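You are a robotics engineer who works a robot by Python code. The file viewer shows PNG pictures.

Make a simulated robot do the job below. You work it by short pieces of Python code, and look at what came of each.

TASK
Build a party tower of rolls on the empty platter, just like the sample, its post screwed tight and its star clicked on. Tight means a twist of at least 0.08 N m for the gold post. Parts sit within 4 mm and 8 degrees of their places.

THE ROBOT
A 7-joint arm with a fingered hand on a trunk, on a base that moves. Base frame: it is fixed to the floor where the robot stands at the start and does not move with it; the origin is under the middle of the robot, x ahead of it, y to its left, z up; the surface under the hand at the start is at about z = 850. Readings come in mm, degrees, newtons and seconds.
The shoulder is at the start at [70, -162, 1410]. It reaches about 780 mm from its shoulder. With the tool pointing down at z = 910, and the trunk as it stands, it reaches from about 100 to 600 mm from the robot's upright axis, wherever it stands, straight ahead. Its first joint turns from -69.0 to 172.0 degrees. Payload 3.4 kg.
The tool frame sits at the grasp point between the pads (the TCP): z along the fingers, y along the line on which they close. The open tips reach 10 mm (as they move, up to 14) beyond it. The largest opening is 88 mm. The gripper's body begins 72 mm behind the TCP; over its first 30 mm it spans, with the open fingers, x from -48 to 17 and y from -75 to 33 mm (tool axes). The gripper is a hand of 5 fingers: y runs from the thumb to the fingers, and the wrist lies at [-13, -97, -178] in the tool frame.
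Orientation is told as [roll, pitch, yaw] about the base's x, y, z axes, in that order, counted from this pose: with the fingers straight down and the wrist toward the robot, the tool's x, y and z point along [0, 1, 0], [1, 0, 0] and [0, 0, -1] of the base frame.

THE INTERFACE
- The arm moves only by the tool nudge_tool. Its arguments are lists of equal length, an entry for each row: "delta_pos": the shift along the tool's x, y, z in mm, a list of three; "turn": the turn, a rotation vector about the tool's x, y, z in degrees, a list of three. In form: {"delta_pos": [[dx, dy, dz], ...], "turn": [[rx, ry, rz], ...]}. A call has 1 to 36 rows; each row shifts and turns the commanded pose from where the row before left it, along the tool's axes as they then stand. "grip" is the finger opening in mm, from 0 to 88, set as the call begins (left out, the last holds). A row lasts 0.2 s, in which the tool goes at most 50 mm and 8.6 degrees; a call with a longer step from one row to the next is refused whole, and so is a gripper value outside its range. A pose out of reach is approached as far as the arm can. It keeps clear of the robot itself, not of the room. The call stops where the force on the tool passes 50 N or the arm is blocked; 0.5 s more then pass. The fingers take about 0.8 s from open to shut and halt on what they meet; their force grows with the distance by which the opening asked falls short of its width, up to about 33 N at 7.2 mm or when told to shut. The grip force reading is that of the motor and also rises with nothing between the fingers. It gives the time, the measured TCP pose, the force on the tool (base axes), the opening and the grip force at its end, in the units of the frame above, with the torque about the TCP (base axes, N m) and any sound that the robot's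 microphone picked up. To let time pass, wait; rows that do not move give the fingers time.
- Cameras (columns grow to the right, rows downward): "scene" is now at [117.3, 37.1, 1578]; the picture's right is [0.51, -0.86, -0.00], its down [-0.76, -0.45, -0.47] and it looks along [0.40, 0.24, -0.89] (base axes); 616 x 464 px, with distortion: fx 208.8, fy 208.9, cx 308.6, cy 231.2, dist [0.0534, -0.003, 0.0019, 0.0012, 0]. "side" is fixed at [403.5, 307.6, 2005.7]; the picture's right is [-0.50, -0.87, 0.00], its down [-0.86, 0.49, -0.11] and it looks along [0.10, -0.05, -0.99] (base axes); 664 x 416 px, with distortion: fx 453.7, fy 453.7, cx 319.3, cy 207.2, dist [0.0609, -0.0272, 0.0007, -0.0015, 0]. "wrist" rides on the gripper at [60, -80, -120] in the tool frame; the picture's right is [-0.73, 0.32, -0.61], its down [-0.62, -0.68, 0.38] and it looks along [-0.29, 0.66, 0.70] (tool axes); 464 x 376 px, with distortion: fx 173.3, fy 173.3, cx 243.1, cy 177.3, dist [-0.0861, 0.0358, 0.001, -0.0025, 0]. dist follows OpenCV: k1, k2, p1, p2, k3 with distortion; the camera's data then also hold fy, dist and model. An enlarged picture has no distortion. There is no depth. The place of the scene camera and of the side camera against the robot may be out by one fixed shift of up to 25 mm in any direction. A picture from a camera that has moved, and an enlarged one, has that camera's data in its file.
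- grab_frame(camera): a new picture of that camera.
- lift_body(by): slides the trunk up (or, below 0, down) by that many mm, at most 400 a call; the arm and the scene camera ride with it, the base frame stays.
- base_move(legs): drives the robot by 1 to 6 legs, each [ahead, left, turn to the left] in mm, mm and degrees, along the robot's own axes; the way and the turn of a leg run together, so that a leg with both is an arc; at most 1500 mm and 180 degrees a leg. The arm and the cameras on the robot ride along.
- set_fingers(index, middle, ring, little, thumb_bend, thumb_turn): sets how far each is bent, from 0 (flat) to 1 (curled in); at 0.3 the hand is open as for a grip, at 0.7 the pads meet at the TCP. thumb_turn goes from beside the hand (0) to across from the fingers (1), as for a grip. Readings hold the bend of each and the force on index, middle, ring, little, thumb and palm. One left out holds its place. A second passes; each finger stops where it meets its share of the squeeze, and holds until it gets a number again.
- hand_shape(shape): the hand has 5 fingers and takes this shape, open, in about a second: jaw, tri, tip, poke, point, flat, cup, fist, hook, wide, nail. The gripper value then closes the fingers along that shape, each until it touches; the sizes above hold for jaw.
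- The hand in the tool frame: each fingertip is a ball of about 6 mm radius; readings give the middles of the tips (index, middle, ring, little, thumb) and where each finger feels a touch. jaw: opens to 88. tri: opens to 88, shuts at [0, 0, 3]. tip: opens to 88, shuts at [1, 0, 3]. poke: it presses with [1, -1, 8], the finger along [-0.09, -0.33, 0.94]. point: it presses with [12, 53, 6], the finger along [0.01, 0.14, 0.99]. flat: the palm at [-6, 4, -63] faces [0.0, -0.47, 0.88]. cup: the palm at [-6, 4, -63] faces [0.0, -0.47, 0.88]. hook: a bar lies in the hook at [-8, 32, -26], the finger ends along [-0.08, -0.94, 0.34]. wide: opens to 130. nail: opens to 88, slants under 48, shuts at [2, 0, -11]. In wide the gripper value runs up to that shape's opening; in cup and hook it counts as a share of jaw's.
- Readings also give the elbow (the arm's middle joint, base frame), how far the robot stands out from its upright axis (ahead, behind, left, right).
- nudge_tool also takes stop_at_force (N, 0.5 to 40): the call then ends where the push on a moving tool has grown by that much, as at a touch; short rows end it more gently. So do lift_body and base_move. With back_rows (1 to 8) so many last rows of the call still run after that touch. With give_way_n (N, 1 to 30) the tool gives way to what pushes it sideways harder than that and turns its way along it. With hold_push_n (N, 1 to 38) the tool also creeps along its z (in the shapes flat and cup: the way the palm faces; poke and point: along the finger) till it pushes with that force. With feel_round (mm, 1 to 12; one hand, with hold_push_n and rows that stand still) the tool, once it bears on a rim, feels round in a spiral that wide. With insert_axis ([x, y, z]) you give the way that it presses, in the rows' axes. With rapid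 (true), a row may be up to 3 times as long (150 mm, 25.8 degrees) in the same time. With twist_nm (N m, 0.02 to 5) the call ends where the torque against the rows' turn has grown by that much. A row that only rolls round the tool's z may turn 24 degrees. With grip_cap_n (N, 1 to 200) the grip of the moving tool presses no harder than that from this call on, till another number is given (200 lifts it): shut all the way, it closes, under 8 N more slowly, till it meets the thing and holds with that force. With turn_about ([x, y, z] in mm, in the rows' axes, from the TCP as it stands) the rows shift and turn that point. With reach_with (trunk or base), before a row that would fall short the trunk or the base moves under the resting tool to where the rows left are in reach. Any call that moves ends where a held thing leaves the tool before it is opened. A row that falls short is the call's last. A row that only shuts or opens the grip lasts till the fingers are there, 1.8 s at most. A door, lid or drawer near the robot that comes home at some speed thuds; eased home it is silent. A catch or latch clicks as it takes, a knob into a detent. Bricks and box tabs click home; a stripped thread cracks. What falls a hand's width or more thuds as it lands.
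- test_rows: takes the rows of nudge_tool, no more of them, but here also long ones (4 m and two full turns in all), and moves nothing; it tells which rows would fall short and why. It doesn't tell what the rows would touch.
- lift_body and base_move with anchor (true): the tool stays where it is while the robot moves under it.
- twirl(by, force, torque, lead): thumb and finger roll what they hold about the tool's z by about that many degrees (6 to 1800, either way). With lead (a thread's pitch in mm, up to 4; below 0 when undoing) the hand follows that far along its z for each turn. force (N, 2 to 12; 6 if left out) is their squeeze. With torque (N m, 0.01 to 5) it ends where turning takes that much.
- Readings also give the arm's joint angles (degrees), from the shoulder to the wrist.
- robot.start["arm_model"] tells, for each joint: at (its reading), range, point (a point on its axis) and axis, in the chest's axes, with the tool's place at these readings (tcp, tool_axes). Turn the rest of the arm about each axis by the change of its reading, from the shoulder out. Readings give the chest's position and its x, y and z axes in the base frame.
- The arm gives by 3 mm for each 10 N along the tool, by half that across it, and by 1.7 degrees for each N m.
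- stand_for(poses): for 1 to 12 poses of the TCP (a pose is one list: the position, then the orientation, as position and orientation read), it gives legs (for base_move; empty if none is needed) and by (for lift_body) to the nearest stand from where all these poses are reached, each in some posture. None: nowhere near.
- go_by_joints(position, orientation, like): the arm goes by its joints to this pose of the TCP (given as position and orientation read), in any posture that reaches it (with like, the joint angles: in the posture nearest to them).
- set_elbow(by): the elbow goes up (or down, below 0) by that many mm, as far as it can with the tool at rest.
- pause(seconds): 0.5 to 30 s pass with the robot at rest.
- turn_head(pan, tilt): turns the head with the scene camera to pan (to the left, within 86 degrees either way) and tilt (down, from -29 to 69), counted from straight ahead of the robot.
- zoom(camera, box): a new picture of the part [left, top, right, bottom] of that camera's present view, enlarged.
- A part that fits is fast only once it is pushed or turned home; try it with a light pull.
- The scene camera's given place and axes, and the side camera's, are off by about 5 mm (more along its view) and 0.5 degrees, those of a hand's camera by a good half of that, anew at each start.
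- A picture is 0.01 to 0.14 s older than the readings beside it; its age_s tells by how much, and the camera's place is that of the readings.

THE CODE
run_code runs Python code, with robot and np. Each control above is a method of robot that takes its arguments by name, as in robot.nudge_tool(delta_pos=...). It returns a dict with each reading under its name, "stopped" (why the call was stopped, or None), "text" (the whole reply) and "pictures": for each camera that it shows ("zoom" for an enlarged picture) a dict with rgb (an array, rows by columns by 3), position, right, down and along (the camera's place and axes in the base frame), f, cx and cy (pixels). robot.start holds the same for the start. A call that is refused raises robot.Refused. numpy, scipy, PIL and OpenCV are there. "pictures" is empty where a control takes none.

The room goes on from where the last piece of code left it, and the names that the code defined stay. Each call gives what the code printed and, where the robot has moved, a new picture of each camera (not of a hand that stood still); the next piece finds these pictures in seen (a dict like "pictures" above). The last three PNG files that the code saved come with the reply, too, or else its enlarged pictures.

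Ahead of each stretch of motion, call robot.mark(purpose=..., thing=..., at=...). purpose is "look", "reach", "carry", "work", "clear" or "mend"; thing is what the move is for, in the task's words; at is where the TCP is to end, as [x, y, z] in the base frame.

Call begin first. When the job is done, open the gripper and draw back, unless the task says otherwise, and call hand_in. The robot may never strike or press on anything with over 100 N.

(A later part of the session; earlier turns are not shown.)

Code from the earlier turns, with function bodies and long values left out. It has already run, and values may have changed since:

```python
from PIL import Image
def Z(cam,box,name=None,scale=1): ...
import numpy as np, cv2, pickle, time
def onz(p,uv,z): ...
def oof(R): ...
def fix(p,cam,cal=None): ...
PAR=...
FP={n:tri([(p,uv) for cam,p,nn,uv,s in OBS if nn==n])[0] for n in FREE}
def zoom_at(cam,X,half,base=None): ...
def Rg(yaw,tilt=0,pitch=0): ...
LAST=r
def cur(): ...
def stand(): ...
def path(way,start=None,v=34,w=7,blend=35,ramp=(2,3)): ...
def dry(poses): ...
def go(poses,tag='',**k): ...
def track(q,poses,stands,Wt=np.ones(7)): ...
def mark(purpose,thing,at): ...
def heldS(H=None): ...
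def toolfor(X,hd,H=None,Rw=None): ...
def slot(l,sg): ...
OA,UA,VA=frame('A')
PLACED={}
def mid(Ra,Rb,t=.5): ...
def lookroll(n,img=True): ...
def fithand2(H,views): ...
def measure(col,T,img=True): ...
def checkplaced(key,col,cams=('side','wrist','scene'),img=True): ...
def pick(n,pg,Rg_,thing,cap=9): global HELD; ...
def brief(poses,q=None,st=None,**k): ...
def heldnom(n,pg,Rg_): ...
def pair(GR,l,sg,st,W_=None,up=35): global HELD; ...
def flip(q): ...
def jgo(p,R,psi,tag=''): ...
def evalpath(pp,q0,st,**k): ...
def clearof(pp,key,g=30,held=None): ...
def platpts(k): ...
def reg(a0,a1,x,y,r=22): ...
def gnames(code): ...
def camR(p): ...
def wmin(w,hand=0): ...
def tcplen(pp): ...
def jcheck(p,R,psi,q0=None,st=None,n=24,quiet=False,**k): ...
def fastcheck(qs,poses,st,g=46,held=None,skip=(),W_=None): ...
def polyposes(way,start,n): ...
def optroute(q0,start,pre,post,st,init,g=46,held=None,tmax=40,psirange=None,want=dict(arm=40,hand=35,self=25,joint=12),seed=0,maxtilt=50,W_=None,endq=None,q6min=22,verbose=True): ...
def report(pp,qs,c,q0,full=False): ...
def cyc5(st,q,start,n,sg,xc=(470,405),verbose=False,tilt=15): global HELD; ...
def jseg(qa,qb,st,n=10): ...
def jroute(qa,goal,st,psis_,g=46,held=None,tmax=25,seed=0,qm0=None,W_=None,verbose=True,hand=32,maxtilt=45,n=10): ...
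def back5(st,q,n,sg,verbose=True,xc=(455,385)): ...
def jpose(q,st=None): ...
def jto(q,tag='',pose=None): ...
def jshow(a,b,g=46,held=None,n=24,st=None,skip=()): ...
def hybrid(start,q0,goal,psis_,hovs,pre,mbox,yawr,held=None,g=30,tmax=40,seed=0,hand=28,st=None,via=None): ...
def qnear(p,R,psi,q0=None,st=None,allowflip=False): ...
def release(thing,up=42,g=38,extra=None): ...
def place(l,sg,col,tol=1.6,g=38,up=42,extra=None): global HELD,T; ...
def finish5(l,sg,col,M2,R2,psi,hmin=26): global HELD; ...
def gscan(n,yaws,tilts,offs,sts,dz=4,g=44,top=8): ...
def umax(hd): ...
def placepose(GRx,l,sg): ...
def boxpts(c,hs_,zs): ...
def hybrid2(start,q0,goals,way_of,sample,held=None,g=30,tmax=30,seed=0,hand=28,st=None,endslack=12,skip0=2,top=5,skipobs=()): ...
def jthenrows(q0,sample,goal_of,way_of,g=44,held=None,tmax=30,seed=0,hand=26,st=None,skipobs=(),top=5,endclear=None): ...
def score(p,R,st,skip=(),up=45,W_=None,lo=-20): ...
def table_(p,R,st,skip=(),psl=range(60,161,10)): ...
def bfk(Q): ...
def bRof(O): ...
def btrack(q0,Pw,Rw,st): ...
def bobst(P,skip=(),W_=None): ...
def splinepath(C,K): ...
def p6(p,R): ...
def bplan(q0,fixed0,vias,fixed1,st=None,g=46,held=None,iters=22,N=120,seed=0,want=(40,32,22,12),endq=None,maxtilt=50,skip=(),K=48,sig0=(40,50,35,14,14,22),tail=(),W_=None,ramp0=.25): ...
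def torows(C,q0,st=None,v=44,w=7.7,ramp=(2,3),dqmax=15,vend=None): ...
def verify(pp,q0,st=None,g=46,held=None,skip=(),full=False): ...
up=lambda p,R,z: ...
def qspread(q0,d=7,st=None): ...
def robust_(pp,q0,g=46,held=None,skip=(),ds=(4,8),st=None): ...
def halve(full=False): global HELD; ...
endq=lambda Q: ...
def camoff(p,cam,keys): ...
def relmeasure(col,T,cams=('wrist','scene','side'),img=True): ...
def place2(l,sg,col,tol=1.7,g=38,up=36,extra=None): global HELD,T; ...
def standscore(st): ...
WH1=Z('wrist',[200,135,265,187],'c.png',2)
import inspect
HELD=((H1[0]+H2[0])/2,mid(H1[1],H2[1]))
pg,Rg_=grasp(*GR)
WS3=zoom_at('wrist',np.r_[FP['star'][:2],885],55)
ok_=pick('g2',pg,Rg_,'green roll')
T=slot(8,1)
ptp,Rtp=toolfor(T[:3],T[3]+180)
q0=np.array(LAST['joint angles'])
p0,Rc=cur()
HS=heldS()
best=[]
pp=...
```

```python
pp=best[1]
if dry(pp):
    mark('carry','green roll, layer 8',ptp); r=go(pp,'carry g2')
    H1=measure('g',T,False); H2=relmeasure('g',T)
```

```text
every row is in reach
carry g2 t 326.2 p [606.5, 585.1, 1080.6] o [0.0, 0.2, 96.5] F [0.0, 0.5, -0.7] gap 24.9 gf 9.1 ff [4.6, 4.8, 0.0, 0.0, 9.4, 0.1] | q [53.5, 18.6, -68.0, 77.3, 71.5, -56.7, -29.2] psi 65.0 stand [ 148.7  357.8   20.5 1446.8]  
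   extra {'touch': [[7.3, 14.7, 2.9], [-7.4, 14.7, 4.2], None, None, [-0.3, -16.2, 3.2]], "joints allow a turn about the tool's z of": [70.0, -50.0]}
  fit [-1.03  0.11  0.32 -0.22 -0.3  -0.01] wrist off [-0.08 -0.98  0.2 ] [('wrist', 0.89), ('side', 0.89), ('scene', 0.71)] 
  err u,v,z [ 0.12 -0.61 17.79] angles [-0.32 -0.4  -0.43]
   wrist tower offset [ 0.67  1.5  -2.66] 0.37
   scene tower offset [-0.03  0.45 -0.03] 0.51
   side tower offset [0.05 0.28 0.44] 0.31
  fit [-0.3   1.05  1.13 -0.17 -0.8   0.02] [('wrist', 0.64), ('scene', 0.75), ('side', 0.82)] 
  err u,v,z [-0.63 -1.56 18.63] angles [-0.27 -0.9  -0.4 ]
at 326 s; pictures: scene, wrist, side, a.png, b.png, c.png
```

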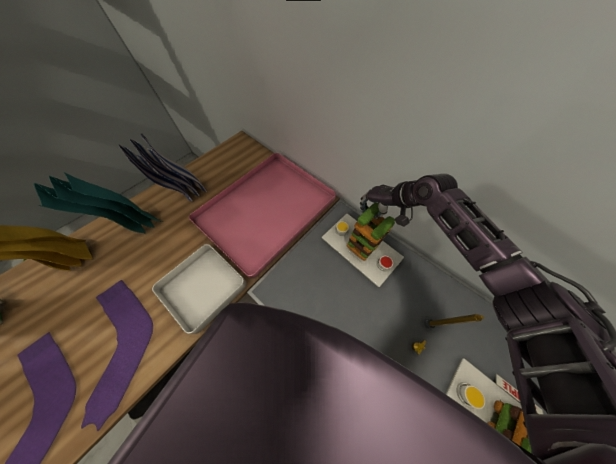

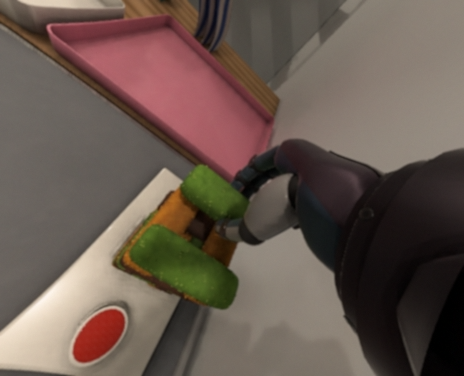

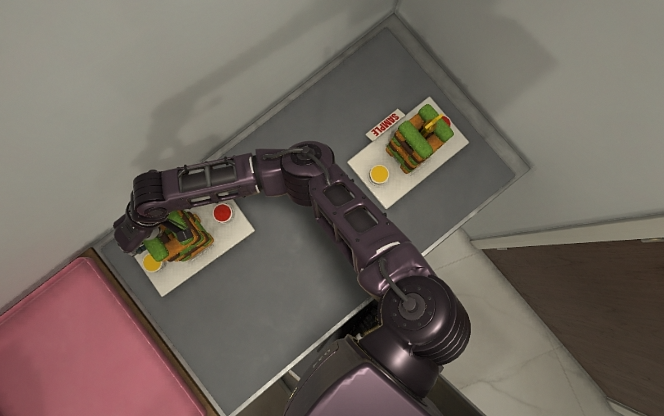

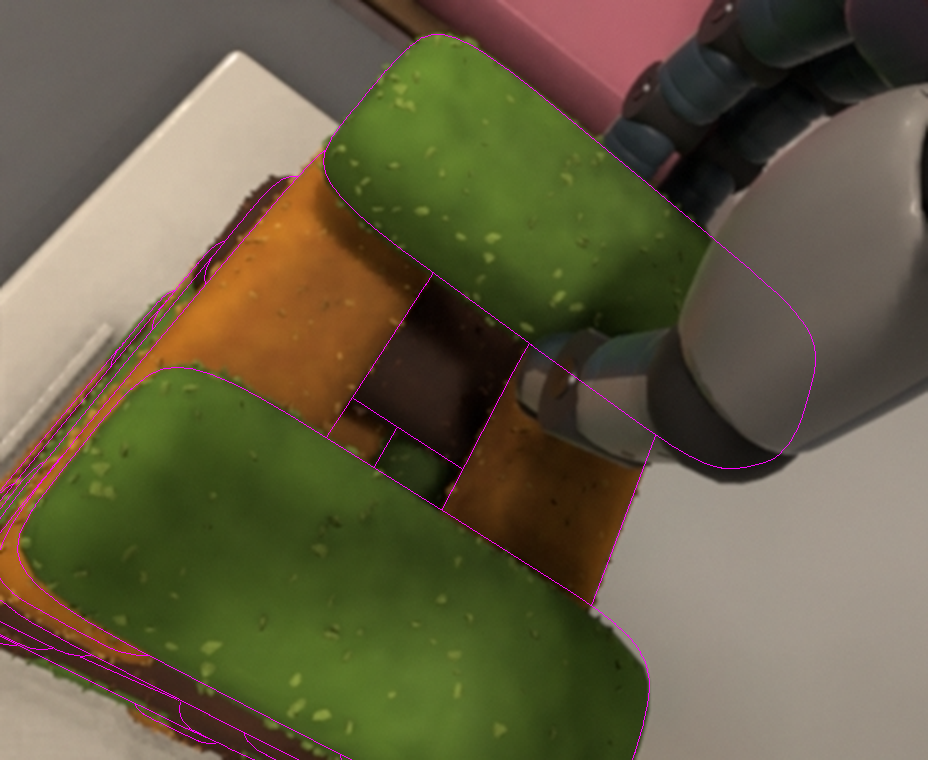

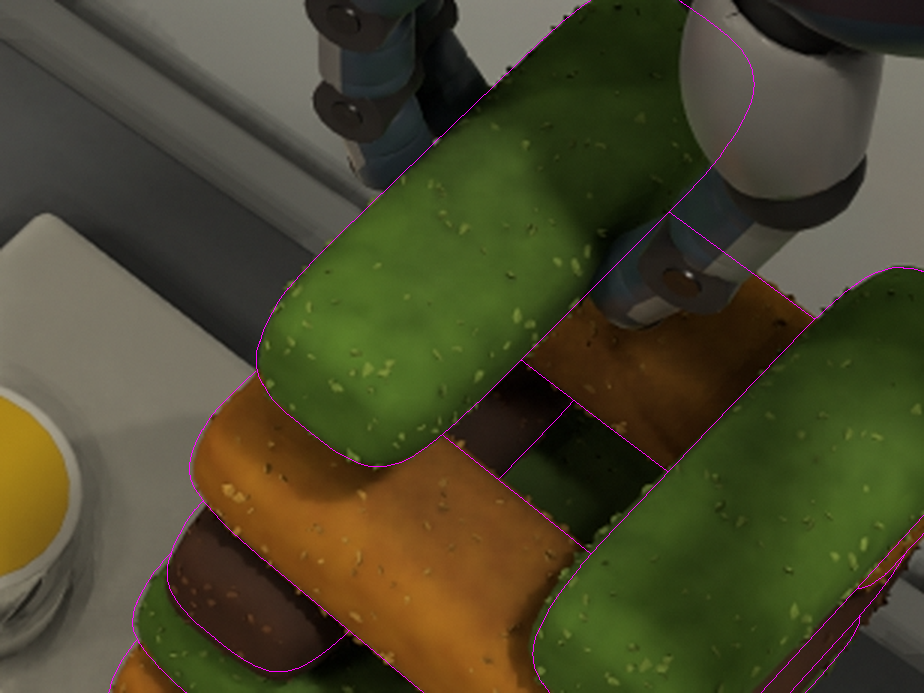

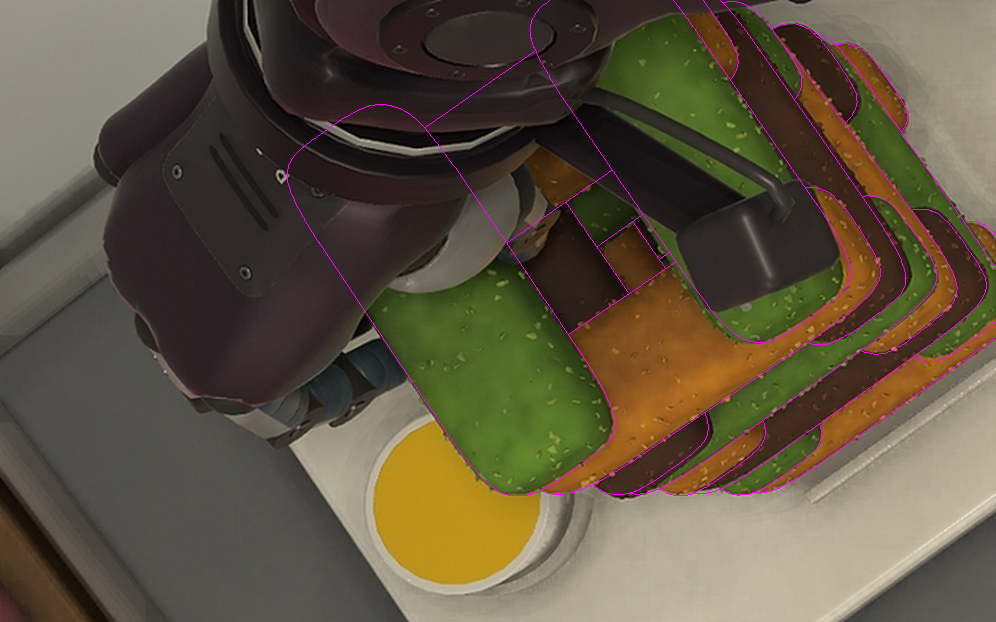

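```python
HELD=((H1[0]+H2[0])/2,mid(H1[1],H2[1])); halve(True); ok_=place2(8,1,'g',g=36,up=50,tol=1.8); print(ok_)
```

```text
set t 328.0 p [608.5, 586.1, 1061.5] o [-0.4, 0.5, 97.1] F [-0.5, -1.7, 0.5] gap 24.9 gf 9.3 ff [4.6, 5.1, 0.0, 0.1, 9.7, 0.1] | q [52.3, 17.3, -68.3, 73.7, 71.7, -55.1, -32.6] psi 67.0 stand [ 148.6  357.8   20.5 1446.8] STOP: stopped in row 5: the force on the tool changed by as much as was asked; the commanded pose now lies on the row's line, as far along as the tool got
   extra {'touch': [[6.8, 14.8, 1.7], [-7.2, 14.6, 2.8], None, None, [0.0, -16.7, 3.5]], "joints allow a turn about the tool's z of": [70.0, -50.0], 'stopped in row 5': "the force on the tool changed by as much as was asked; the commanded pose now lies on the row's line, as far along as the tool got"}
   wrist tower offset [-0.04  3.17 -0.56] 0.33
   scene tower offset [ 0.11  0.58 -0.3 ] 0.53
   side tower offset [-0.11  0.49  0.43] 0.26
  fit [ 0.37  0.82  0.64 -0.17 -0.7  -0.31] [('wrist', 0.82), ('scene', 0.72), ('side', 0.91)] 
  err u,v,z [ 1.49 -1.15 -0.23] angles [ 0.   -0.55 -0.06]
not released
False
at 328 s; pictures: scene, wrist, side, a.png, b.png, c.png
```

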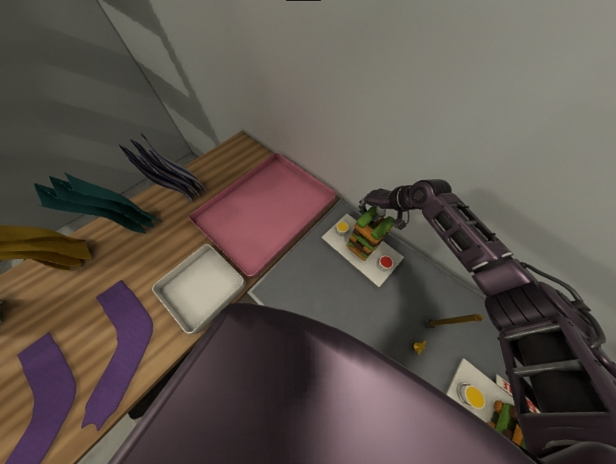

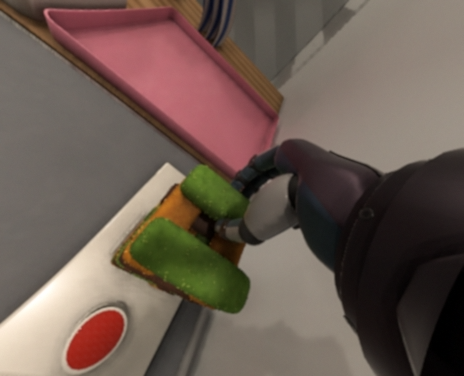

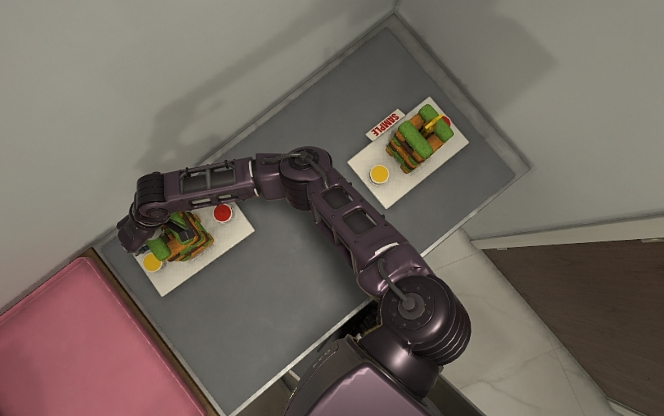

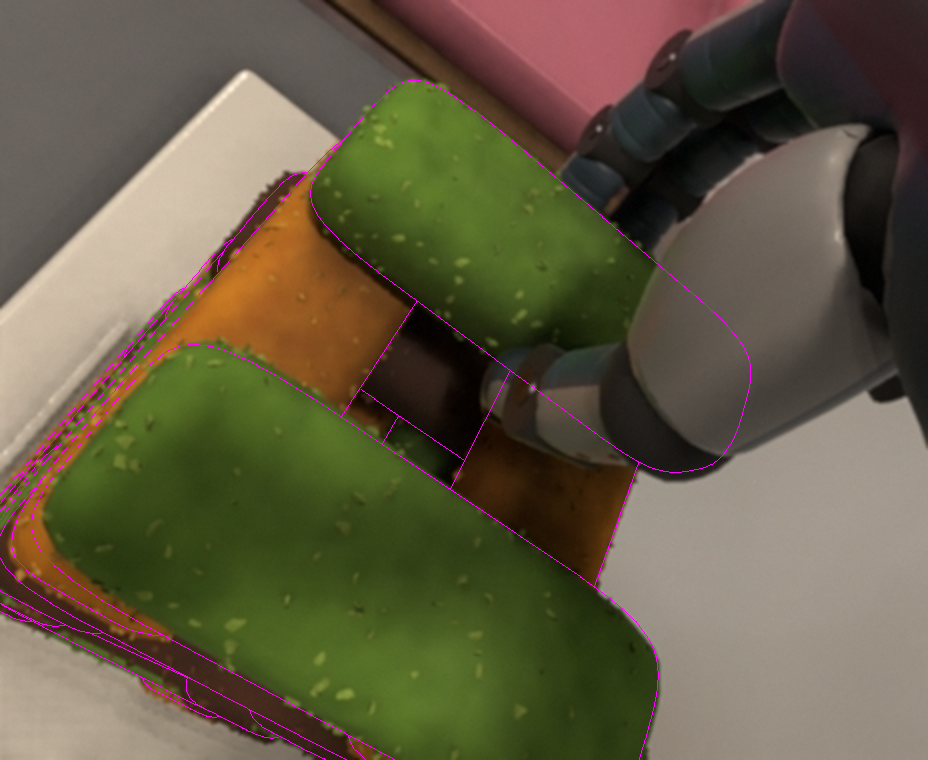

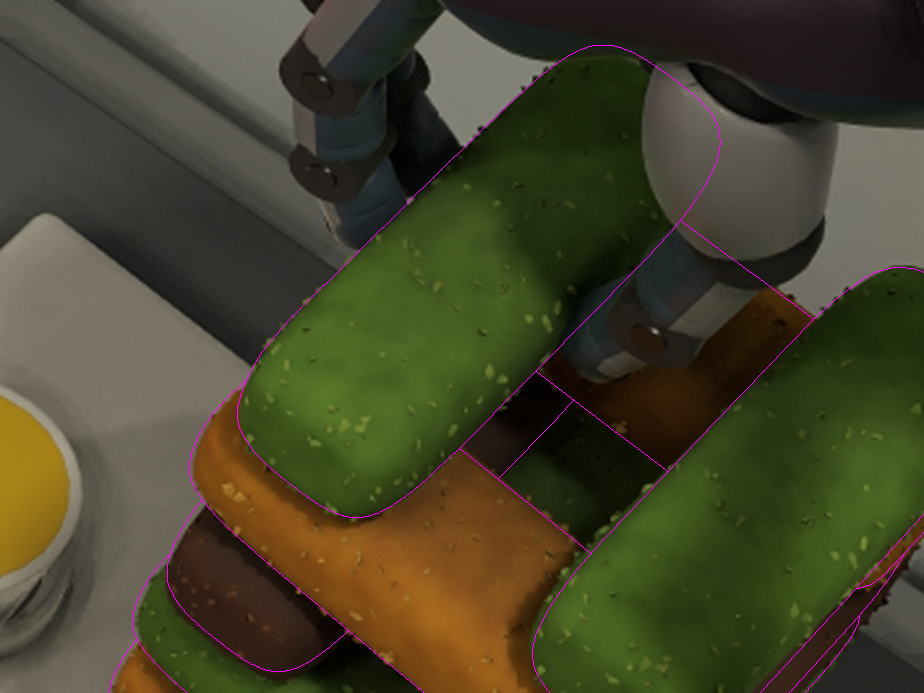

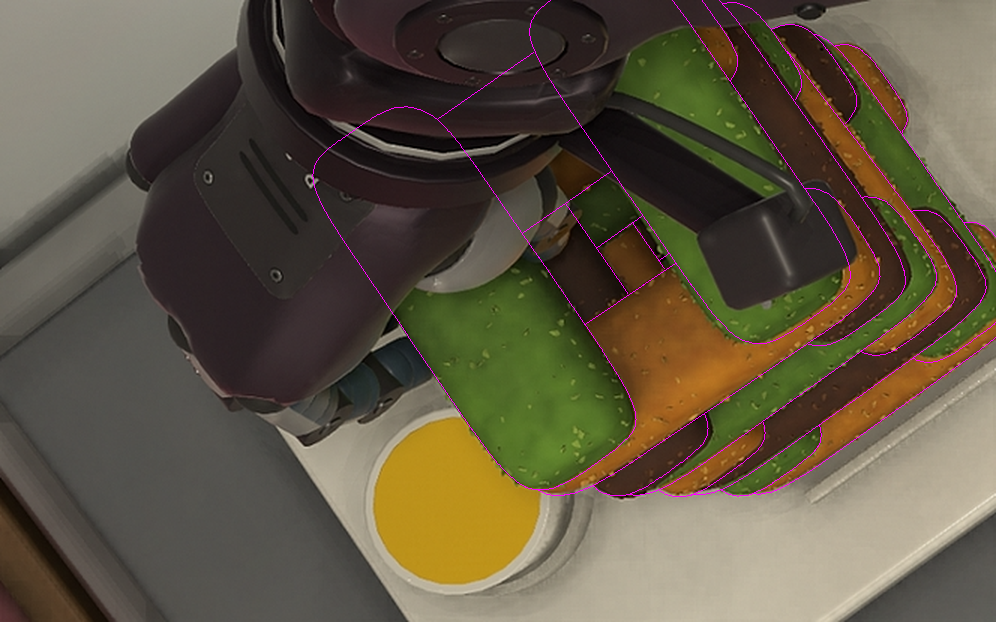

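```python
release('green roll, layer 8',up=55,g=36); PLACED['s8+']=slot(8,1); checkplaced('s8+','g'); _=checkplaced('s8-','g',img=False)
```

```text
release t 331.2 p [607.5, 585.5, 1114.9] o [-0.4, 0.5, 97.1] F [-1.0, 0.0, -0.5] gap 34.4 gf 0.0 ff [0.0, 0.0, 0.0, 0.0, 0.1, 0.0] | q [56.2, 19.5, -66.7, 81.3, 71.8, -60.8, -26.1] psi 66.0 stand [ 148.7  357.8   20.5 1446.8]  
   extra {"joints allow a turn about the tool's z of": [60.0, -50.0]}
  placed s8+ side [ 1.7  -1.4   0.   -0.39] 0.91 133
  placed s8+ wrist [ 3.   -0.37  0.05 -0.  ] 0.78 192
  placed s8+ scene [ 1.07 -1.44 -0.01  0.01] 0.94 177
  placed s8- side [ 1.03  1.19  0.01 -1.29] 0.62 181
  placed s8- wrist [ 2.24  2.01 -0.35 -1.31] 0.88 201
  placed s8- scene [ 0.24  0.98 -0.01 -1.24] 0.97 178
at 331 s; pictures: scene, wrist, side, a.png, b.png
```

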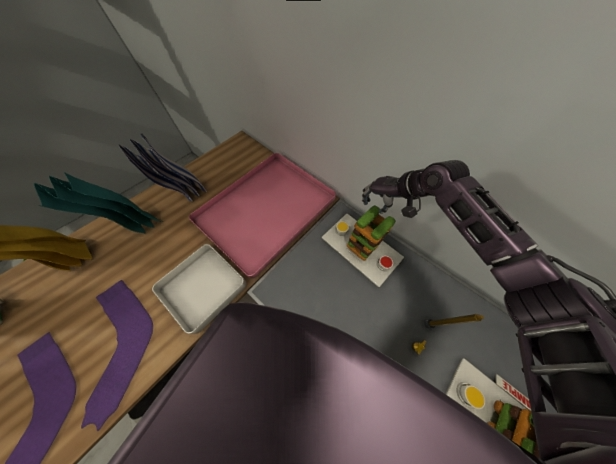

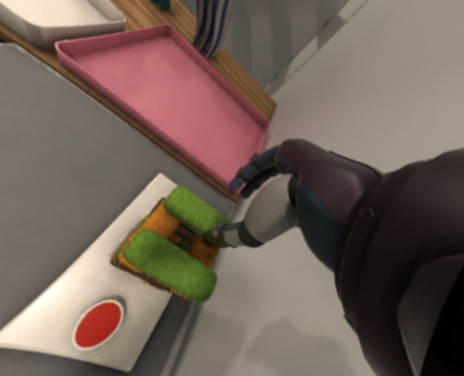

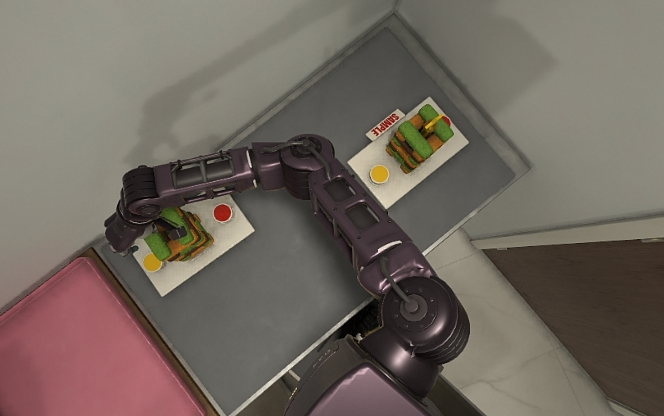

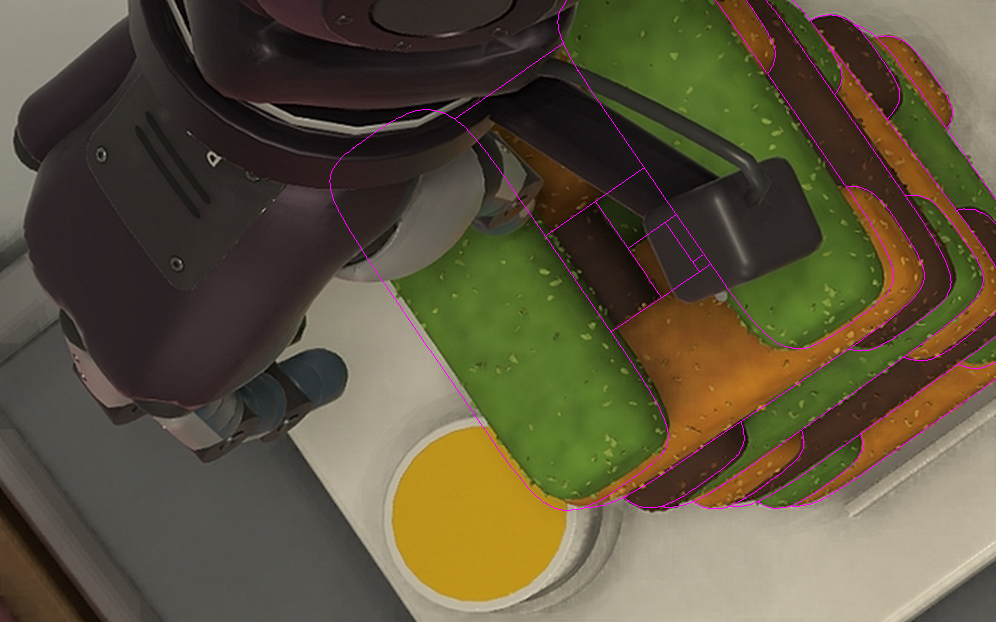

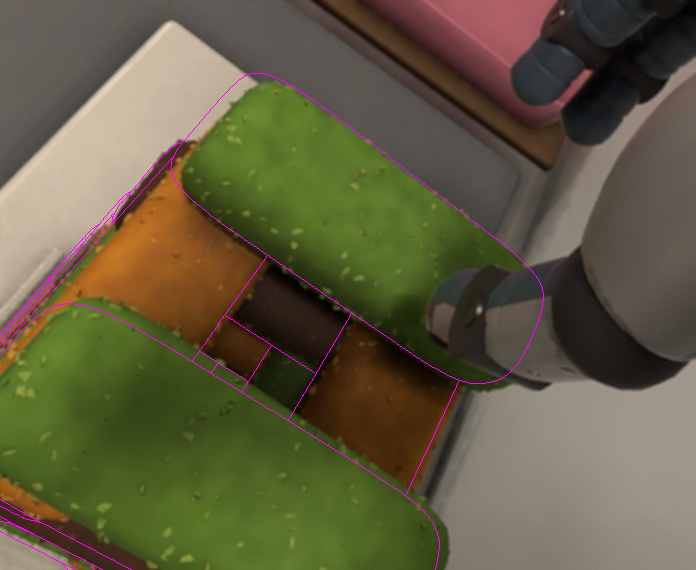

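```python
PX=np.array([PAR['px'],PAR['py']])
PT1=zoom_at('scene',np.r_[PX,1080],28); Image.fromarray(PT1['rgb']).save('a.png')
PB1=zoom_at('scene',np.r_[PX,885],32); Image.fromarray(PB1['rgb']).save('b.png')
Image.fromarray(WH1['rgb']).resize((928,752),Image.LANCZOS).save('c.png')
for p in (PT1,PB1,WH1,WS3): print(np.round(p['position']),p['f'],p['rgb'].shape)
```

```text
[ 245.  435. 1615.] 3506.1 (462, 616, 3)
[ 245.  435. 1615.] 3506.1 (462, 616, 3)
[418. 104. 986.] 1227.2 (380, 464, 3)
[ 327.  162. 1038.] 578.6 (380, 464, 3)
at 331 s; pictures: a.png, b.png, c.png
```

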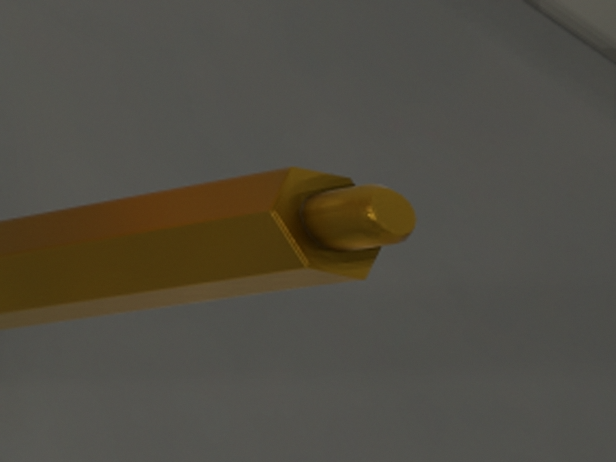

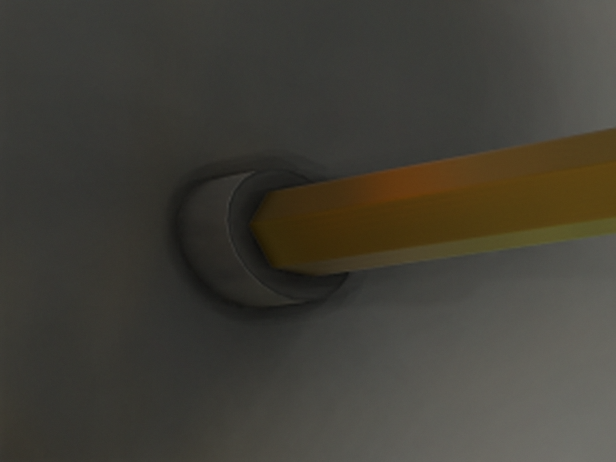

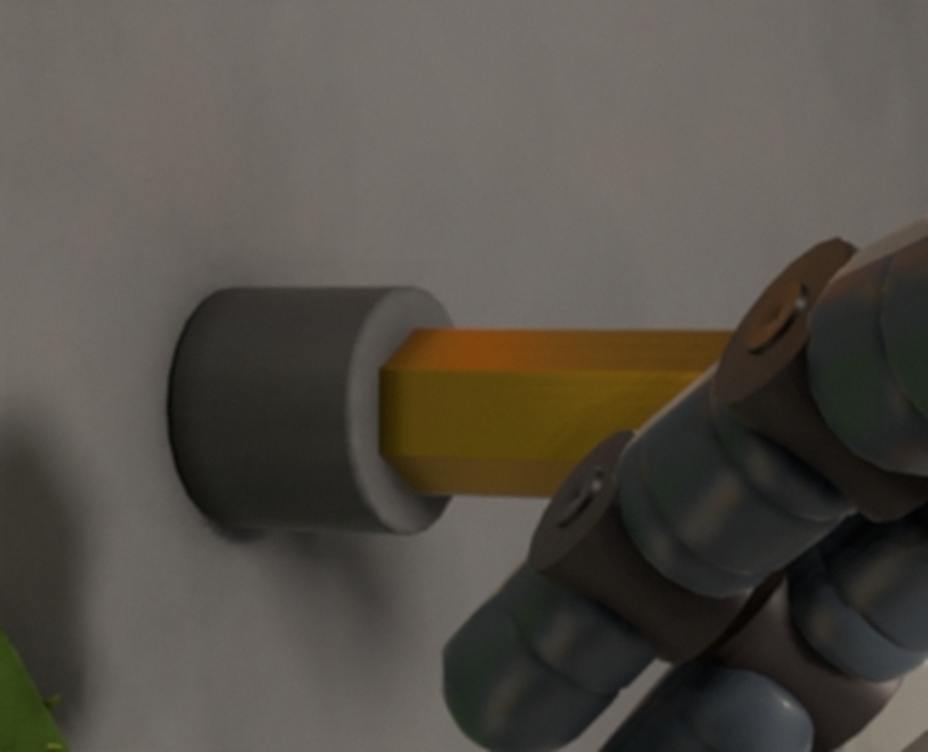

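```python
from scipy.optimize import least_squares
def hexfit(p,uv,z,idx):
    P_=np.array([onz(p,u_,z) for u_ in uv])[:,:2]
    best_=None
    for sg_ in(1,-1):
        for a0 in range(0,360,30):
            f_=lambda x:(P_-x[:2]-x[2]*np.c_[np.cos(np.radians(x[3]+sg_*60*np.array(idx))),np.sin(np.radians(x[3]+sg_*60*np.array(idx)))]).ravel()
            s_=least_squares(f_,[*P_.mean(0),7,a0])
            if s_.x[2]>0 and(best_ is None or s_.cost<best_.cost): best_=s_
    x=best_.x; print('centre',x[:2],'R',x[2],'AF',x[2]*3**.5,'corner heading',x[3]%60,'rms',np.sqrt(2*best_.cost/len(uv))); return x
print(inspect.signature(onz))
xt=hexfit(fix(PT1,'scene'),[(352,179),(291,167),(273,212),(306,267),(365,280)],1084.8,[0,1,2,3,4])
xb=hexfit(fix(PB1,'scene'),[(266,193),(249,225),(273,267),(318,276)],877.5,[0,1,2,3])
xw=hexfit(fix(WH1,'wrist'),np.array([(414,329),(380,370),(379,457),(416,493)])/2*[1,380/376],877.5,[0,1,2,3])
print(onz(fix(PT1,'scene'),(391,217),1097.5))
```

```text
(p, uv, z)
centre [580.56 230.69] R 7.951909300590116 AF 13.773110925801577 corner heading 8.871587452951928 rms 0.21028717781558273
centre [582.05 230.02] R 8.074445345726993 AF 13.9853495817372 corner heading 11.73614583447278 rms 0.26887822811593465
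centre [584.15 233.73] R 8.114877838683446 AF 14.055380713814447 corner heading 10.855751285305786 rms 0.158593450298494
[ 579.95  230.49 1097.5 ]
at 331 s; pictures: none, as the robot has not moved
```

```python
st=stand()
PG=np.r_[580.6,230.7,1079.8]; RG=Rg(40.5)
print('pick'); table_(PG,RG,st,('post',),range(40,151,15))
for yaw_ in (55,70,85,100):
    for z_ in (1305,1090):
        print(yaw_,z_); table_(np.r_[OA[:2],z_],Rg(yaw_),st,('post',),range(50,141,15))
```

```text
pick
    40 [-18.  36.  13. 125.  46. -70.  -9.] jm 11 cl 133 sstar self 79 [ 287.   41. 1204.]
    55 [-21.  48.   6. 125.  46. -60.   1.] jm 19 cl 128 sstar self 92 [ 306.   -0. 1245.]
    70 [-22.  60.  -2. 125.  44. -50.  13.] jm 19 cl 129 sstar self 105 [ 334.  -29. 1292.]
    85 [-18.  72. -15. 125.  39. -41.  28.] jm 19 cl 136 sstar self 117 [ 368.  -42. 1341.]
    100 [ 14.  83. -54. 125.  29. -33.  48.] jm 19 cl 147 sstar self 127 [ 405.  -41. 1389.]
    115 [  98.   80. -147.  125.   11.  -28.   74.] jm 0 cl 153 sstar self 135 [ 445.  -23. 1434.]
    130 [ 114.   68. -171.  125.  -11.  -28.  105.] jm -24 cl 153 sstar self 133 [ 482.    8. 1470.]
    145 [116.  56. 179. 125. -29. -33. 131.] jm -32 cl 153 sstar self 123 [ 516.   51. 1497.]
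55 1305
    50 [  61.   16.  -44.  109.   47. -100.   29.] jm -19 cl 147 wallB self 61 [ 550.  264. 1319.]
    65 [ 70.  24. -57. 109.  55. -90.  37.] jm -9 cl 147 wallB self 72 [ 568.  235. 1363.]
    80 [ 82.  28. -72. 109.  62. -79.  44.] jm 2 cl 147 wallB self 79 [ 578.  216. 1414.]
    95 [ 94.  30. -88. 109.  68. -67.  50.] jm 14 cl 147 wallB self 82 [ 578.  207. 1469.]
    110 [ 107.   29. -105.  109.   73.  -54.   55.] jm 27 cl 147 wallB self 80 [ 569.  210. 1524.]
    125 [ 119.   25. -120.  109.   77.  -42.   59.] jm 27 cl 147 wallB self 74 [ 552.  223. 1575.]
    140 [ 129.   18. -133.  109.   81.  -29.   64.] jm 14 cl 147 wallB self 63 [ 527.  247. 1619.]
55 1090
    50 [ 37.  20. -53.  98.  29. -71.  21.] jm 10 cl 147 wallB self 65 [ 481.  224. 1220.]
    65 [ 47.  25. -67.  98.  33. -64.  33.] jm 17 cl 147 wallB self 73 [ 514.  211. 1257.]
    80 [ 58.  27. -83.  98.  37. -57.  44.] jm 24 cl 147 wallB self 77 [ 541.  209. 1299.]
    95 [ 70.  27. -99.  98.  38. -50.  56.] jm 31 cl 147 wallB self 77 [ 562.  218. 1345.]
    110 [  81.   24. -115.   98.   38.  -42.   69.] jm 32 cl 147 wallB self 72 [ 575.  237. 1390.]
    125 [  91.   18. -129.   98.   34.  -35.   85.] jm 18 cl 147 wallB self 65 [ 578.  265. 1433.]
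    140 [  98.   11. -142.   98.   26.  -29.  105.] jm 5 cl 147 wallB self 53 [ 571.  300. 1469.]
70 1305
    50 [ 62.  19. -44. 106.  58. -94.  14.] jm -13 cl 125 wallB self 65 [ 554.  253. 1325.]
    65 [ 71.  26. -57. 106.  65. -83.  20.] jm -2 cl 125 wallB self 76 [ 570.  224. 1368.]
    80 [ 82.  30. -73. 106.  72. -71.  25.] jm 10 cl 125 wallB self 82 [ 577.  206. 1419.]
    95 [ 95.  32. -90. 106.  78. -58.  29.] jm 23 cl 125 wallB self 85 [ 577.  198. 1472.]
    110 [ 108.   30. -106.  106.   85.  -46.   31.] jm 35 cl 125 wallB self 82 [ 568.  202. 1525.]
    125 [ 119.   26. -122.  106.   92.  -33.   31.] jm 25 cl 125 wallB self 76 [ 552.  217. 1575.]
    140 [ 129.   19. -136.  106.  104.  -20.   27.] jm 11 cl 125 wallB self 65 [ 529.  242. 1617.]
70 1090
    50 [ 39.  20. -51.  95.  42. -67.   2.] jm 14 cl 125 wallB self 67 [ 487.  221. 1226.]
    65 [ 48.  26. -66.  95.  46. -59.  11.] jm 22 cl 125 wallB self 75 [ 517.  207. 1262.]
    80 [ 59.  29. -82.  95.  50. -50.  21.] jm 31 cl 125 wallB self 79 [ 543.  204. 1303.]
    95 [ 71.  28. -99.  95.  52. -41.  31.] jm 40 cl 125 wallB self 79 [ 563.  211. 1348.]
    110 [  81.   26. -115.   95.   51.  -31.   44.] jm 32 cl 125 wallB self 75 [ 575.  229. 1392.]
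    125 [  91.   20. -129.   95.   44.  -23.   62.] jm 18 cl 125 wallB self 67 [ 579.  256. 1433.]
    140 [  98.   13. -142.   95.   25.  -16.   92.] jm 5 cl 125 wallB self 57 [ 574.  290. 1468.]
85 1305
    50 [ 63.  19. -44. 100.  68. -91.  -2.] jm -10 cl 100 wallB self 66 [ 557.  249. 1333.]
    65 [ 72.  26. -58. 100.  76. -79.   2.] jm 2 cl 100 wallB self 76 [ 571.  222. 1374.]
    80 [ 83.  31. -74. 100.  84. -67.   4.] jm 14 cl 100 wallB self 83 [ 578.  205. 1422.]
    95 [ 96.  32. -91. 100.  93. -55.   4.] jm 26 cl 100 wallB self 85 [ 577.  198. 1474.]
    110 [ 108.   30. -108.  100.  103.  -42.    2.] jm 39 cl 100 wallB self 82 [ 568.  202. 1524.]
    125 [ 119.   26. -123.  100.  117.  -31.   -5.] jm 24 cl 100 wallB self 76 [ 553.  218. 1571.]
    140 [ 127.   19. -137.  100.  142.  -21.  -23.] jm 10 cl 100 wallB self 65 [ 532.  243. 1611.]
85 1090
    50 [ 41.  20. -50.  89.  54. -67. -19.] jm 14 cl 100 wallB self 66 [ 495.  225. 1234.]
    65 [ 50.  25. -65.  89.  61. -57. -12.] jm 24 cl 100 wallB self 74 [ 522.  211. 1268.]
    80 [ 60.  28. -81.  89.  67. -47.  -6.] jm 34 cl 100 wallB self 78 [ 546.  207. 1308.]
    95 [ 71.  28. -98.  89.  73. -36.   0.] jm 45 cl 100 wallB self 78 [ 564.  213. 1350.]
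    110 [  81.   25. -114.   89.   78.  -26.    6.] jm 33 cl 100 wallB self 75 [ 575.  230. 1392.]
    125 [  90.   20. -129.   89.   83.  -14.   11.] jm 18 cl 100 wallB self 68 [ 579.  255. 1431.]
    140 [  98.   13. -143.   89.   84.   -3.   20.] jm 4 cl 100 wallB self 58 [ 574.  287. 1464.]
100 1305
    50 [ 65.  19. -44.  93.  78. -91. -19.] jm -10 cl 75 wallB self 65 [ 561.  254. 1342.]
    65 [ 74.  25. -58.  93.  87. -79. -17.] jm 2 cl 75 wallB self 75 [ 573.  229. 1381.]
    80 [ 84.  29. -74.  93.  96. -68. -18.] jm 13 cl 75 wallB self 80 [ 578.  213. 1426.]
    95 [ 96.  30. -91.  93. 107. -56. -20.] jm 25 cl 75 wallB self 82 [ 577.  207. 1474.]
    110 [ 107.   29. -108.   93.  120.  -46.  -27.] jm 35 cl 75 wallB self 80 [ 570.  211. 1522.]
    125 [ 117.   24. -124.   93.  138.  -37.  -38.] jm 23 cl 75 wallB self 73 [ 556.  226. 1565.]
    140 [ 125.   18. -138.   93.  163.  -31.  -56.] jm 1 cl 75 wallB self 63 [ 537.  251. 1602.]
100 1090
    50 [ 44.  18. -50.  82.  66. -70. -38.] jm 11 cl 75 wallB self 64 [ 504.  237. 1243.]
    65 [ 52.  23. -65.  82.  75. -60. -34.] jm 21 cl 75 wallB self 71 [ 528.  223. 1276.]
    80 [ 62.  26. -81.  82.  84. -50. -32.] jm 31 cl 75 wallB self 75 [ 549.  219. 1313.]
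    95 [ 72.  26. -97.  82.  95. -39. -32.] jm 42 cl 75 wallB self 75 [ 565.  224. 1352.]
    110 [  81.   24. -113.   82.  109.  -29.  -36.] jm 34 cl 75 wallB self 72 [ 575.  239. 1391.]
    125 [  90.   19. -128.   82.  131.  -20.  -49.] jm 19 cl 75 wallB self 66 [ 578.  262. 1427.]
    140 [  96.   13. -142.   82.  172.  -15.  -80.] jm -8 cl 75 wallB self 56 [ 574.  292. 1457.]
at 331 s; pictures: none, as the robot has not moved
```

```python
q0=np.array(LAST['joint angles']); p0,Rc=cur()
for yaw_ in (100.5,40.5):
    RG=Rg(yaw_); print('yaw',yaw_)
    for z_ in (0,50): table_(PG+[0,0,z_],RG,st,('post',),range(40,131,15))
    pp=path([(np.r_[600,520,1145],mid(Rc,RG) if False else Rc),(PG+[0,60,75],RG),(PG+[0,0,65],RG),(PG+[0,0,36],RG)],v=40)
    verify(pp,q0,None,36,None,('table',),True)
    pc=path([(PG+[0,0,50],RG),(np.r_[595,400,1290],Rg((yaw_+88)/2)),(np.r_[OA[:2],1325],Rg(88)),(np.r_[OA[:2],1090],Rg(88))],start=(PG,RG),v=40)
    qs=track(q0,pp+[(PG,RG)],[st]*(len(pp)+1)); verify(pc,qs[-1],None,14,None,('table','post'),True)
```

```text
-56. 107. 110. -53. -70.]
0 [ 606.  574. 1120.] [-0.  0. 97.] [ 56.  22. -66.  84.  72. -61. -26.] 79 wallB 38 s8+ 68
1 [ 604.  552. 1130.] [-0.  0. 97.] [ 56.  26. -65.  90.  73. -63. -24.] 85 wallB 48 s8+ 76
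2 [ 600.  518. 1142.] [-0.  0. 97.] [ 55.  32. -64.  97.  75. -64. -23.] 94 wallB 60 s8- 86
3 [ 597.  482. 1147.] [-0.  0. 98.] [ 53.  39. -63. 102.  77. -64. -25.] 102 wallB 65 s8- 96
4 [ 594.  446. 1148.] [-0.  0. 98.] [ 51.  45. -61. 107.  81. -63. -28.] 110 wallB 78 s8- 105
5 [ 591.  409. 1150.] [-0.  0. 99.] [ 49.  52. -60. 110.  84. -62. -32.] 118 wallB 100 s8- 114
6 [ 588.  373. 1151.] [-0.  0. 99.] [ 46.  58. -58. 112.  89. -61. -37.] 126 wallB 115 post 121
7 [ 584.  337. 1153.] [ -0.   0. 100.] [ 44.  65. -56. 113.  94. -60. -43.] 134 wallB 84 post 128
8 [ 582.  300. 1153.] [ -0.   0. 100.] [ 41.  71. -55. 114.  99. -58. -50.] 142 wallB 58 post 133
9 [ 581.  264. 1150.] [ -0.   0. 100.] [ 37.  77. -54. 112. 105. -56. -59.] 149 wallB 42 post 133
10 [ 581.  239. 1139.] [  0.   0. 101.] [ 35.  80. -55. 110. 109. -55. -66.] 153 wallB 32 post 131
11 [ 581.  231. 1125.] [  0.   0. 101.] [ 33.  80. -55. 108. 110. -53. -69.] 154 wallB 22 post 131
12 [ 581.  231. 1116.] [  0.   0. 101.] [ 32.  79. -56. 107. 110. -53. -70.] 154 wallB 15 post 131
19 rows len 638 arm 95 wallB 12 hand 9 s8+ 18 self 74 joint 5 dq 10 q6 51 qend [ 52.  26. -67.  88.  65. -56. -16.]
0 [ 581.  231. 1093.] [  0.   0. 101.] [ 30.  77. -57. 105. 109. -51. -72.] 143 sstar 140 sstar 131
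1 [ 581.  234. 1119.] [  0.   0. 100.] [ 33.  79. -56. 108. 109. -53. -69.] 153 wallB 155 wallB 131
2 [ 583.  255. 1153.] [  0.   0. 100.] [ 37.  78. -54. 112. 107. -56. -60.] 150 wallB 151 wallB 132
3 [ 585.  284. 1180.] [ 0.  0. 99.] [ 42.  75. -53. 115. 103. -59. -50.] 144 wallB 146 wallB 134
4 [ 588.  312. 1207.] [ 0.  0. 97.] [ 47.  71. -52. 117. 100. -64. -41.] 139 wallB 140 wallB 133
5 [ 590.  341. 1234.] [ 0.  0. 96.] [ 53.  66. -52. 118.  98. -68. -32.] 133 wallB 135 wallB 129
6 [ 592.  370. 1262.] [ 0.  0. 95.] [ 59.  61. -52. 117.  96. -72. -25.] 128 wallB 130 wallB 124
7 [ 595.  402. 1286.] [ 0.  0. 94.] [ 65.  55. -54. 116.  95. -74. -18.] 122 wallB 124 wallB 118
8 [ 598.  439. 1299.] [ 0.  0. 93.] [ 69.  48. -56. 113.  92. -75. -12.] 116 wallB 116 wallB 109
9 [ 601.  478. 1307.] [ 0.  0. 91.] [ 73.  41. -59. 109.  88. -76.  -7.] 109 wallB 106 wallB 100
10 [ 604.  516. 1316.] [ 0.  0. 90.] [ 76.  34. -61. 104.  86. -76.  -3.] 102 wallB 97 wallB 89
11 [ 607.  552. 1308.] [ 0.  0. 88.] [ 76.  28. -62.  99.  81. -75.  -2.] 96 wallB 88 wallB 80
12 [ 608.  555. 1269.] [ 0.  0. 88.] [ 70.  28. -62.  99.  76. -74.  -3.] 95 wallB 87 wallB 78
13 [ 608.  555. 1229.] [ 0.  0. 88.] [ 65.  28. -62.  99.  73. -71.  -5.] 95 wallB 87 wallB 78
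14 [ 608.  555. 1189.] [ 0.  0. 88.] [ 61.  28. -64.  97.  70. -67.  -8.] 95 wallB 87 wallB 78
15 [ 608.  555. 1150.] [ 0.  0. 88.] [ 57.  27. -65.  94.  67. -63. -10.] 95 wallB 68 s8+ 77
16 [ 608.  555. 1120.] [ 0.  0. 88.] [ 54.  26. -66.  91.  66. -59. -13.] 95 wallB 38 s8+ 76
17 [ 608.  555. 1100.] [ 0.  0. 88.] [ 52.  26. -67.  89.  65. -57. -15.] 95 wallB 19 s8+ 75
18 [ 608.  555. 1090.] [ 0.  0. 88.] [ 52.  26. -67.  88.  65. -56. -16.] 95 wallB 9 s8+ 74
yaw 40.5
    40 [-18.  36.  13. 125.  46. -70.  -9.] jm 11 cl 133 sstar self 79 [ 287.   41. 1204.]
    55 [-21.  48.   6. 125.  46. -60.   1.] jm 19 cl 128 sstar self 92 [ 306.   -0. 1245.]
    70 [-22.  60.  -2. 125.  44. -50.  13.] jm 19 cl 129 sstar self 105 [ 334.  -29. 1292.]
    85 [-18.  72. -15. 125.  39. -41.  28.] jm 19 cl 136 sstar self 117 [ 368.  -42. 1341.]
    100 [ 14.  83. -54. 125.  29. -33.  48.] jm 19 cl 147 sstar self 127 [ 405.  -41. 1389.]
    115 [  98.   80. -147.  125.   11.  -28.   74.] jm 0 cl 153 sstar self 135 [ 445.  -23. 1434.]
    130 [ 114.   68. -171.  125.  -11.  -28.  105.] jm -24 cl 153 sstar self 133 [ 482.    8. 1470.]
    40 [-16.  39.  17. 131.  50. -78.  -4.] jm 3 cl 142 sstar self 86 [ 306.   30. 1214.]
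    55 [-20.  51.  12. 131.  51. -67.   6.] jm 13 cl 144 sstar self 98 [ 320.  -11. 1261.]
    70 [-24.  64.   7. 131.  50. -56.  16.] jm 13 cl 154 sstar self 109 [ 341.  -38. 1314.]
    85 [-26.  76.   1. 131.  46. -45.  29.] jm 13 cl 170 sstar self 119 [ 369.  -51. 1369.]
    100 [ 10.  89. -44. 131.  38. -35.  45.] jm 13 cl 180 wallR self 127 [ 401.  -48. 1424.]
    115 [ 137.   78. -179.  131.   21.  -28.   69.] jm -32 cl 185 sstar self 133 [ 435.  -29. 1474.]
    130 [136.  66. 174. 131.  -3. -26. 101.] jm -27 cl 185 sstar self 132 [ 469.    5. 1516.]
15 rows len 369 arm 79 wallB 0 hand 15 post 14 self 68 joint 9 dq 8 q6 35 qend [ 19.  87. -55. 129.  34. -35.  47.]
0 [ 606.  574. 1120.] [-0.  0. 97.] [ 56.  22. -66.  84.  72. -61. -26.] 79 wallB 38 s8+ 68
1 [ 604.  552. 1130.] [-0.  0. 97.] [ 56.  26. -65.  90.  73. -63. -24.] 85 wallB 48 s8+ 76
2 [ 600.  518. 1143.] [-0.  0. 95.] [ 54.  33. -64.  98.  73. -63. -20.] 98 wallB 61 s8- 87
3 [ 597.  487. 1146.] [-0.  0. 89.] [ 52.  39. -63. 106.  70. -62. -12.] 116 wallB 64 s8- 96
4 [ 595.  461. 1148.] [-0.  0. 82.] [ 49.  44. -61. 111.  66. -61.  -4.] 133 wallB 71 s8- 104
5 [ 593.  435. 1149.] [-0.  0. 76.] [ 47.  49. -60. 117.  62. -61.   3.] 138 sstar 84 s8- 111
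6 [ 591.  408. 1150.] [-0.  0. 70.] [ 43.  54. -58. 121.  58. -60.  11.] 133 sstar 102 s8- 117
7 [ 588.  382. 1151.] [-0.  0. 63.] [ 40.  59. -56. 126.  54. -59.  18.] 135 sstar 123 s8- 122
8 [ 586.  356. 1152.] [-0.  0. 57.] [ 37.  64. -54. 129.  50. -58.  25.] 144 sstar 103 post 127
9 [ 584.  330. 1153.] [-0.  0. 50.] [ 33.  69. -52. 132.  46. -57.  33.] 160 sstar 83 post 132
10 [ 582.  301. 1154.] [-0.  0. 44.] [ 29.  75. -51. 135.  43. -54.  41.] 182 sstar 64 post 131
11 [ 581.  264. 1150.] [-0.  0. 41.] [ 24.  83. -51. 135.  41. -46.  45.] 186 wallR 45 post 129
12 [ 581.  239. 1139.] [ 0.  0. 40.] [ 21.  88. -53. 132.  39. -38.  45.] 181 wallR 33 post 127
13 [ 581.  231. 1125.] [ 0.  0. 40.] [ 20.  88. -54. 130.  36. -35.  46.] 176 post 22 post 127
14 [ 581.  231. 1116.] [ 0.  0. 40.] [ 19.  87. -55. 129.  34. -35.  47.] 168 post 15 post 127
19 rows len 638 arm 95 wallB 12 hand 9 s8+ 18 self 71 joint 3 dq 10 q6 33 qend [ 46.  23. -58.  88.  61. -62. -19.]
0 [ 581.  231. 1093.] [ 0.  0. 40.] [ 17.  84. -56. 126.  30. -33.  48.] 156 sstar 163 sstar 127
1 [ 581.  234. 1119.] [ 0.  0. 41.] [ 20.  87. -55. 130.  36. -35.  46.] 176 sstar 169 wallB 127
2 [ 583.  255. 1153.] [ 0.  0. 44.] [ 25.  86. -52. 133.  46. -41.  38.] 183 wallR 165 wallB 128
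3 [ 585.  284. 1180.] [ 0.  0. 48.] [ 31.  81. -49. 135.  54. -50.  32.] 191 wallR 157 wallB 130
4 [ 588.  312. 1207.] [ 0.  0. 52.] [ 37.  75. -46. 135.  60. -59.  27.] 194 sstar 149 wallB 133
5 [ 590.  341. 1234.] [ 0.  0. 56.] [ 44.  68. -46. 134.  65. -67.  24.] 175 sstar 141 wallB 131
6 [ 592.  370. 1262.] [ 0.  0. 60.] [ 52.  62. -46. 132.  69. -74.  22.] 171 sstar 133 wallB 125
7 [ 595.  402. 1286.] [ 0.  0. 65.] [ 61.  55. -50. 128.  73. -77.  21.] 171 wallB 125 wallB 119
8 [ 598.  439. 1299.] [ 0.  0. 70.] [ 67.  48. -54. 122.  75. -78.  17.] 153 wallB 115 wallB 110
9 [ 601.  478. 1307.] [ 0.  0. 76.] [ 71.  41. -56. 115.  77. -78.  12.] 134 wallB 105 wallB 100
10 [ 604.  516. 1316.] [ 0.  0. 82.] [ 74.  34. -58. 107.  79. -78.   6.] 115 wallB 96 wallB 89
11 [ 607.  552. 1308.] [ 0.  0. 87.] [ 74.  27. -59. 100.  79. -78.  -1.] 97 wallB 88 wallB 78
12 [ 608.  555. 1269.] [ 0.  0. 88.] [ 67.  26. -57.  99.  74. -77.  -4.] 95 wallB 87 wallB 76
13 [ 608.  555. 1229.] [ 0.  0. 88.] [ 61.  25. -56.  99.  70. -75.  -7.] 95 wallB 87 wallB 75
14 [ 608.  555. 1189.] [ 0.  0. 88.] [ 55.  25. -55.  97.  66. -73. -10.] 95 wallB 87 wallB 74
15 [ 608.  555. 1150.] [ 0.  0. 88.] [ 51.  24. -56.  94.  63. -69. -14.] 95 wallB 68 s8+ 73
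16 [ 608.  555. 1120.] [ 0.  0. 88.] [ 48.  24. -57.  91.  62. -66. -16.] 95 wallB 38 s8+ 72
17 [ 608.  555. 1100.] [ 0.  0. 88.] [ 47.  23. -58.  89.  61. -63. -18.] 95 wallB 19 s8+ 71
18 [ 608.  555. 1090.] [ 0.  0. 88.] [ 46.  23. -58.  88.  61. -62. -19.] 95 wallB 9 s8+ 71
at 331 s; pictures: none, as the robot has not moved
```

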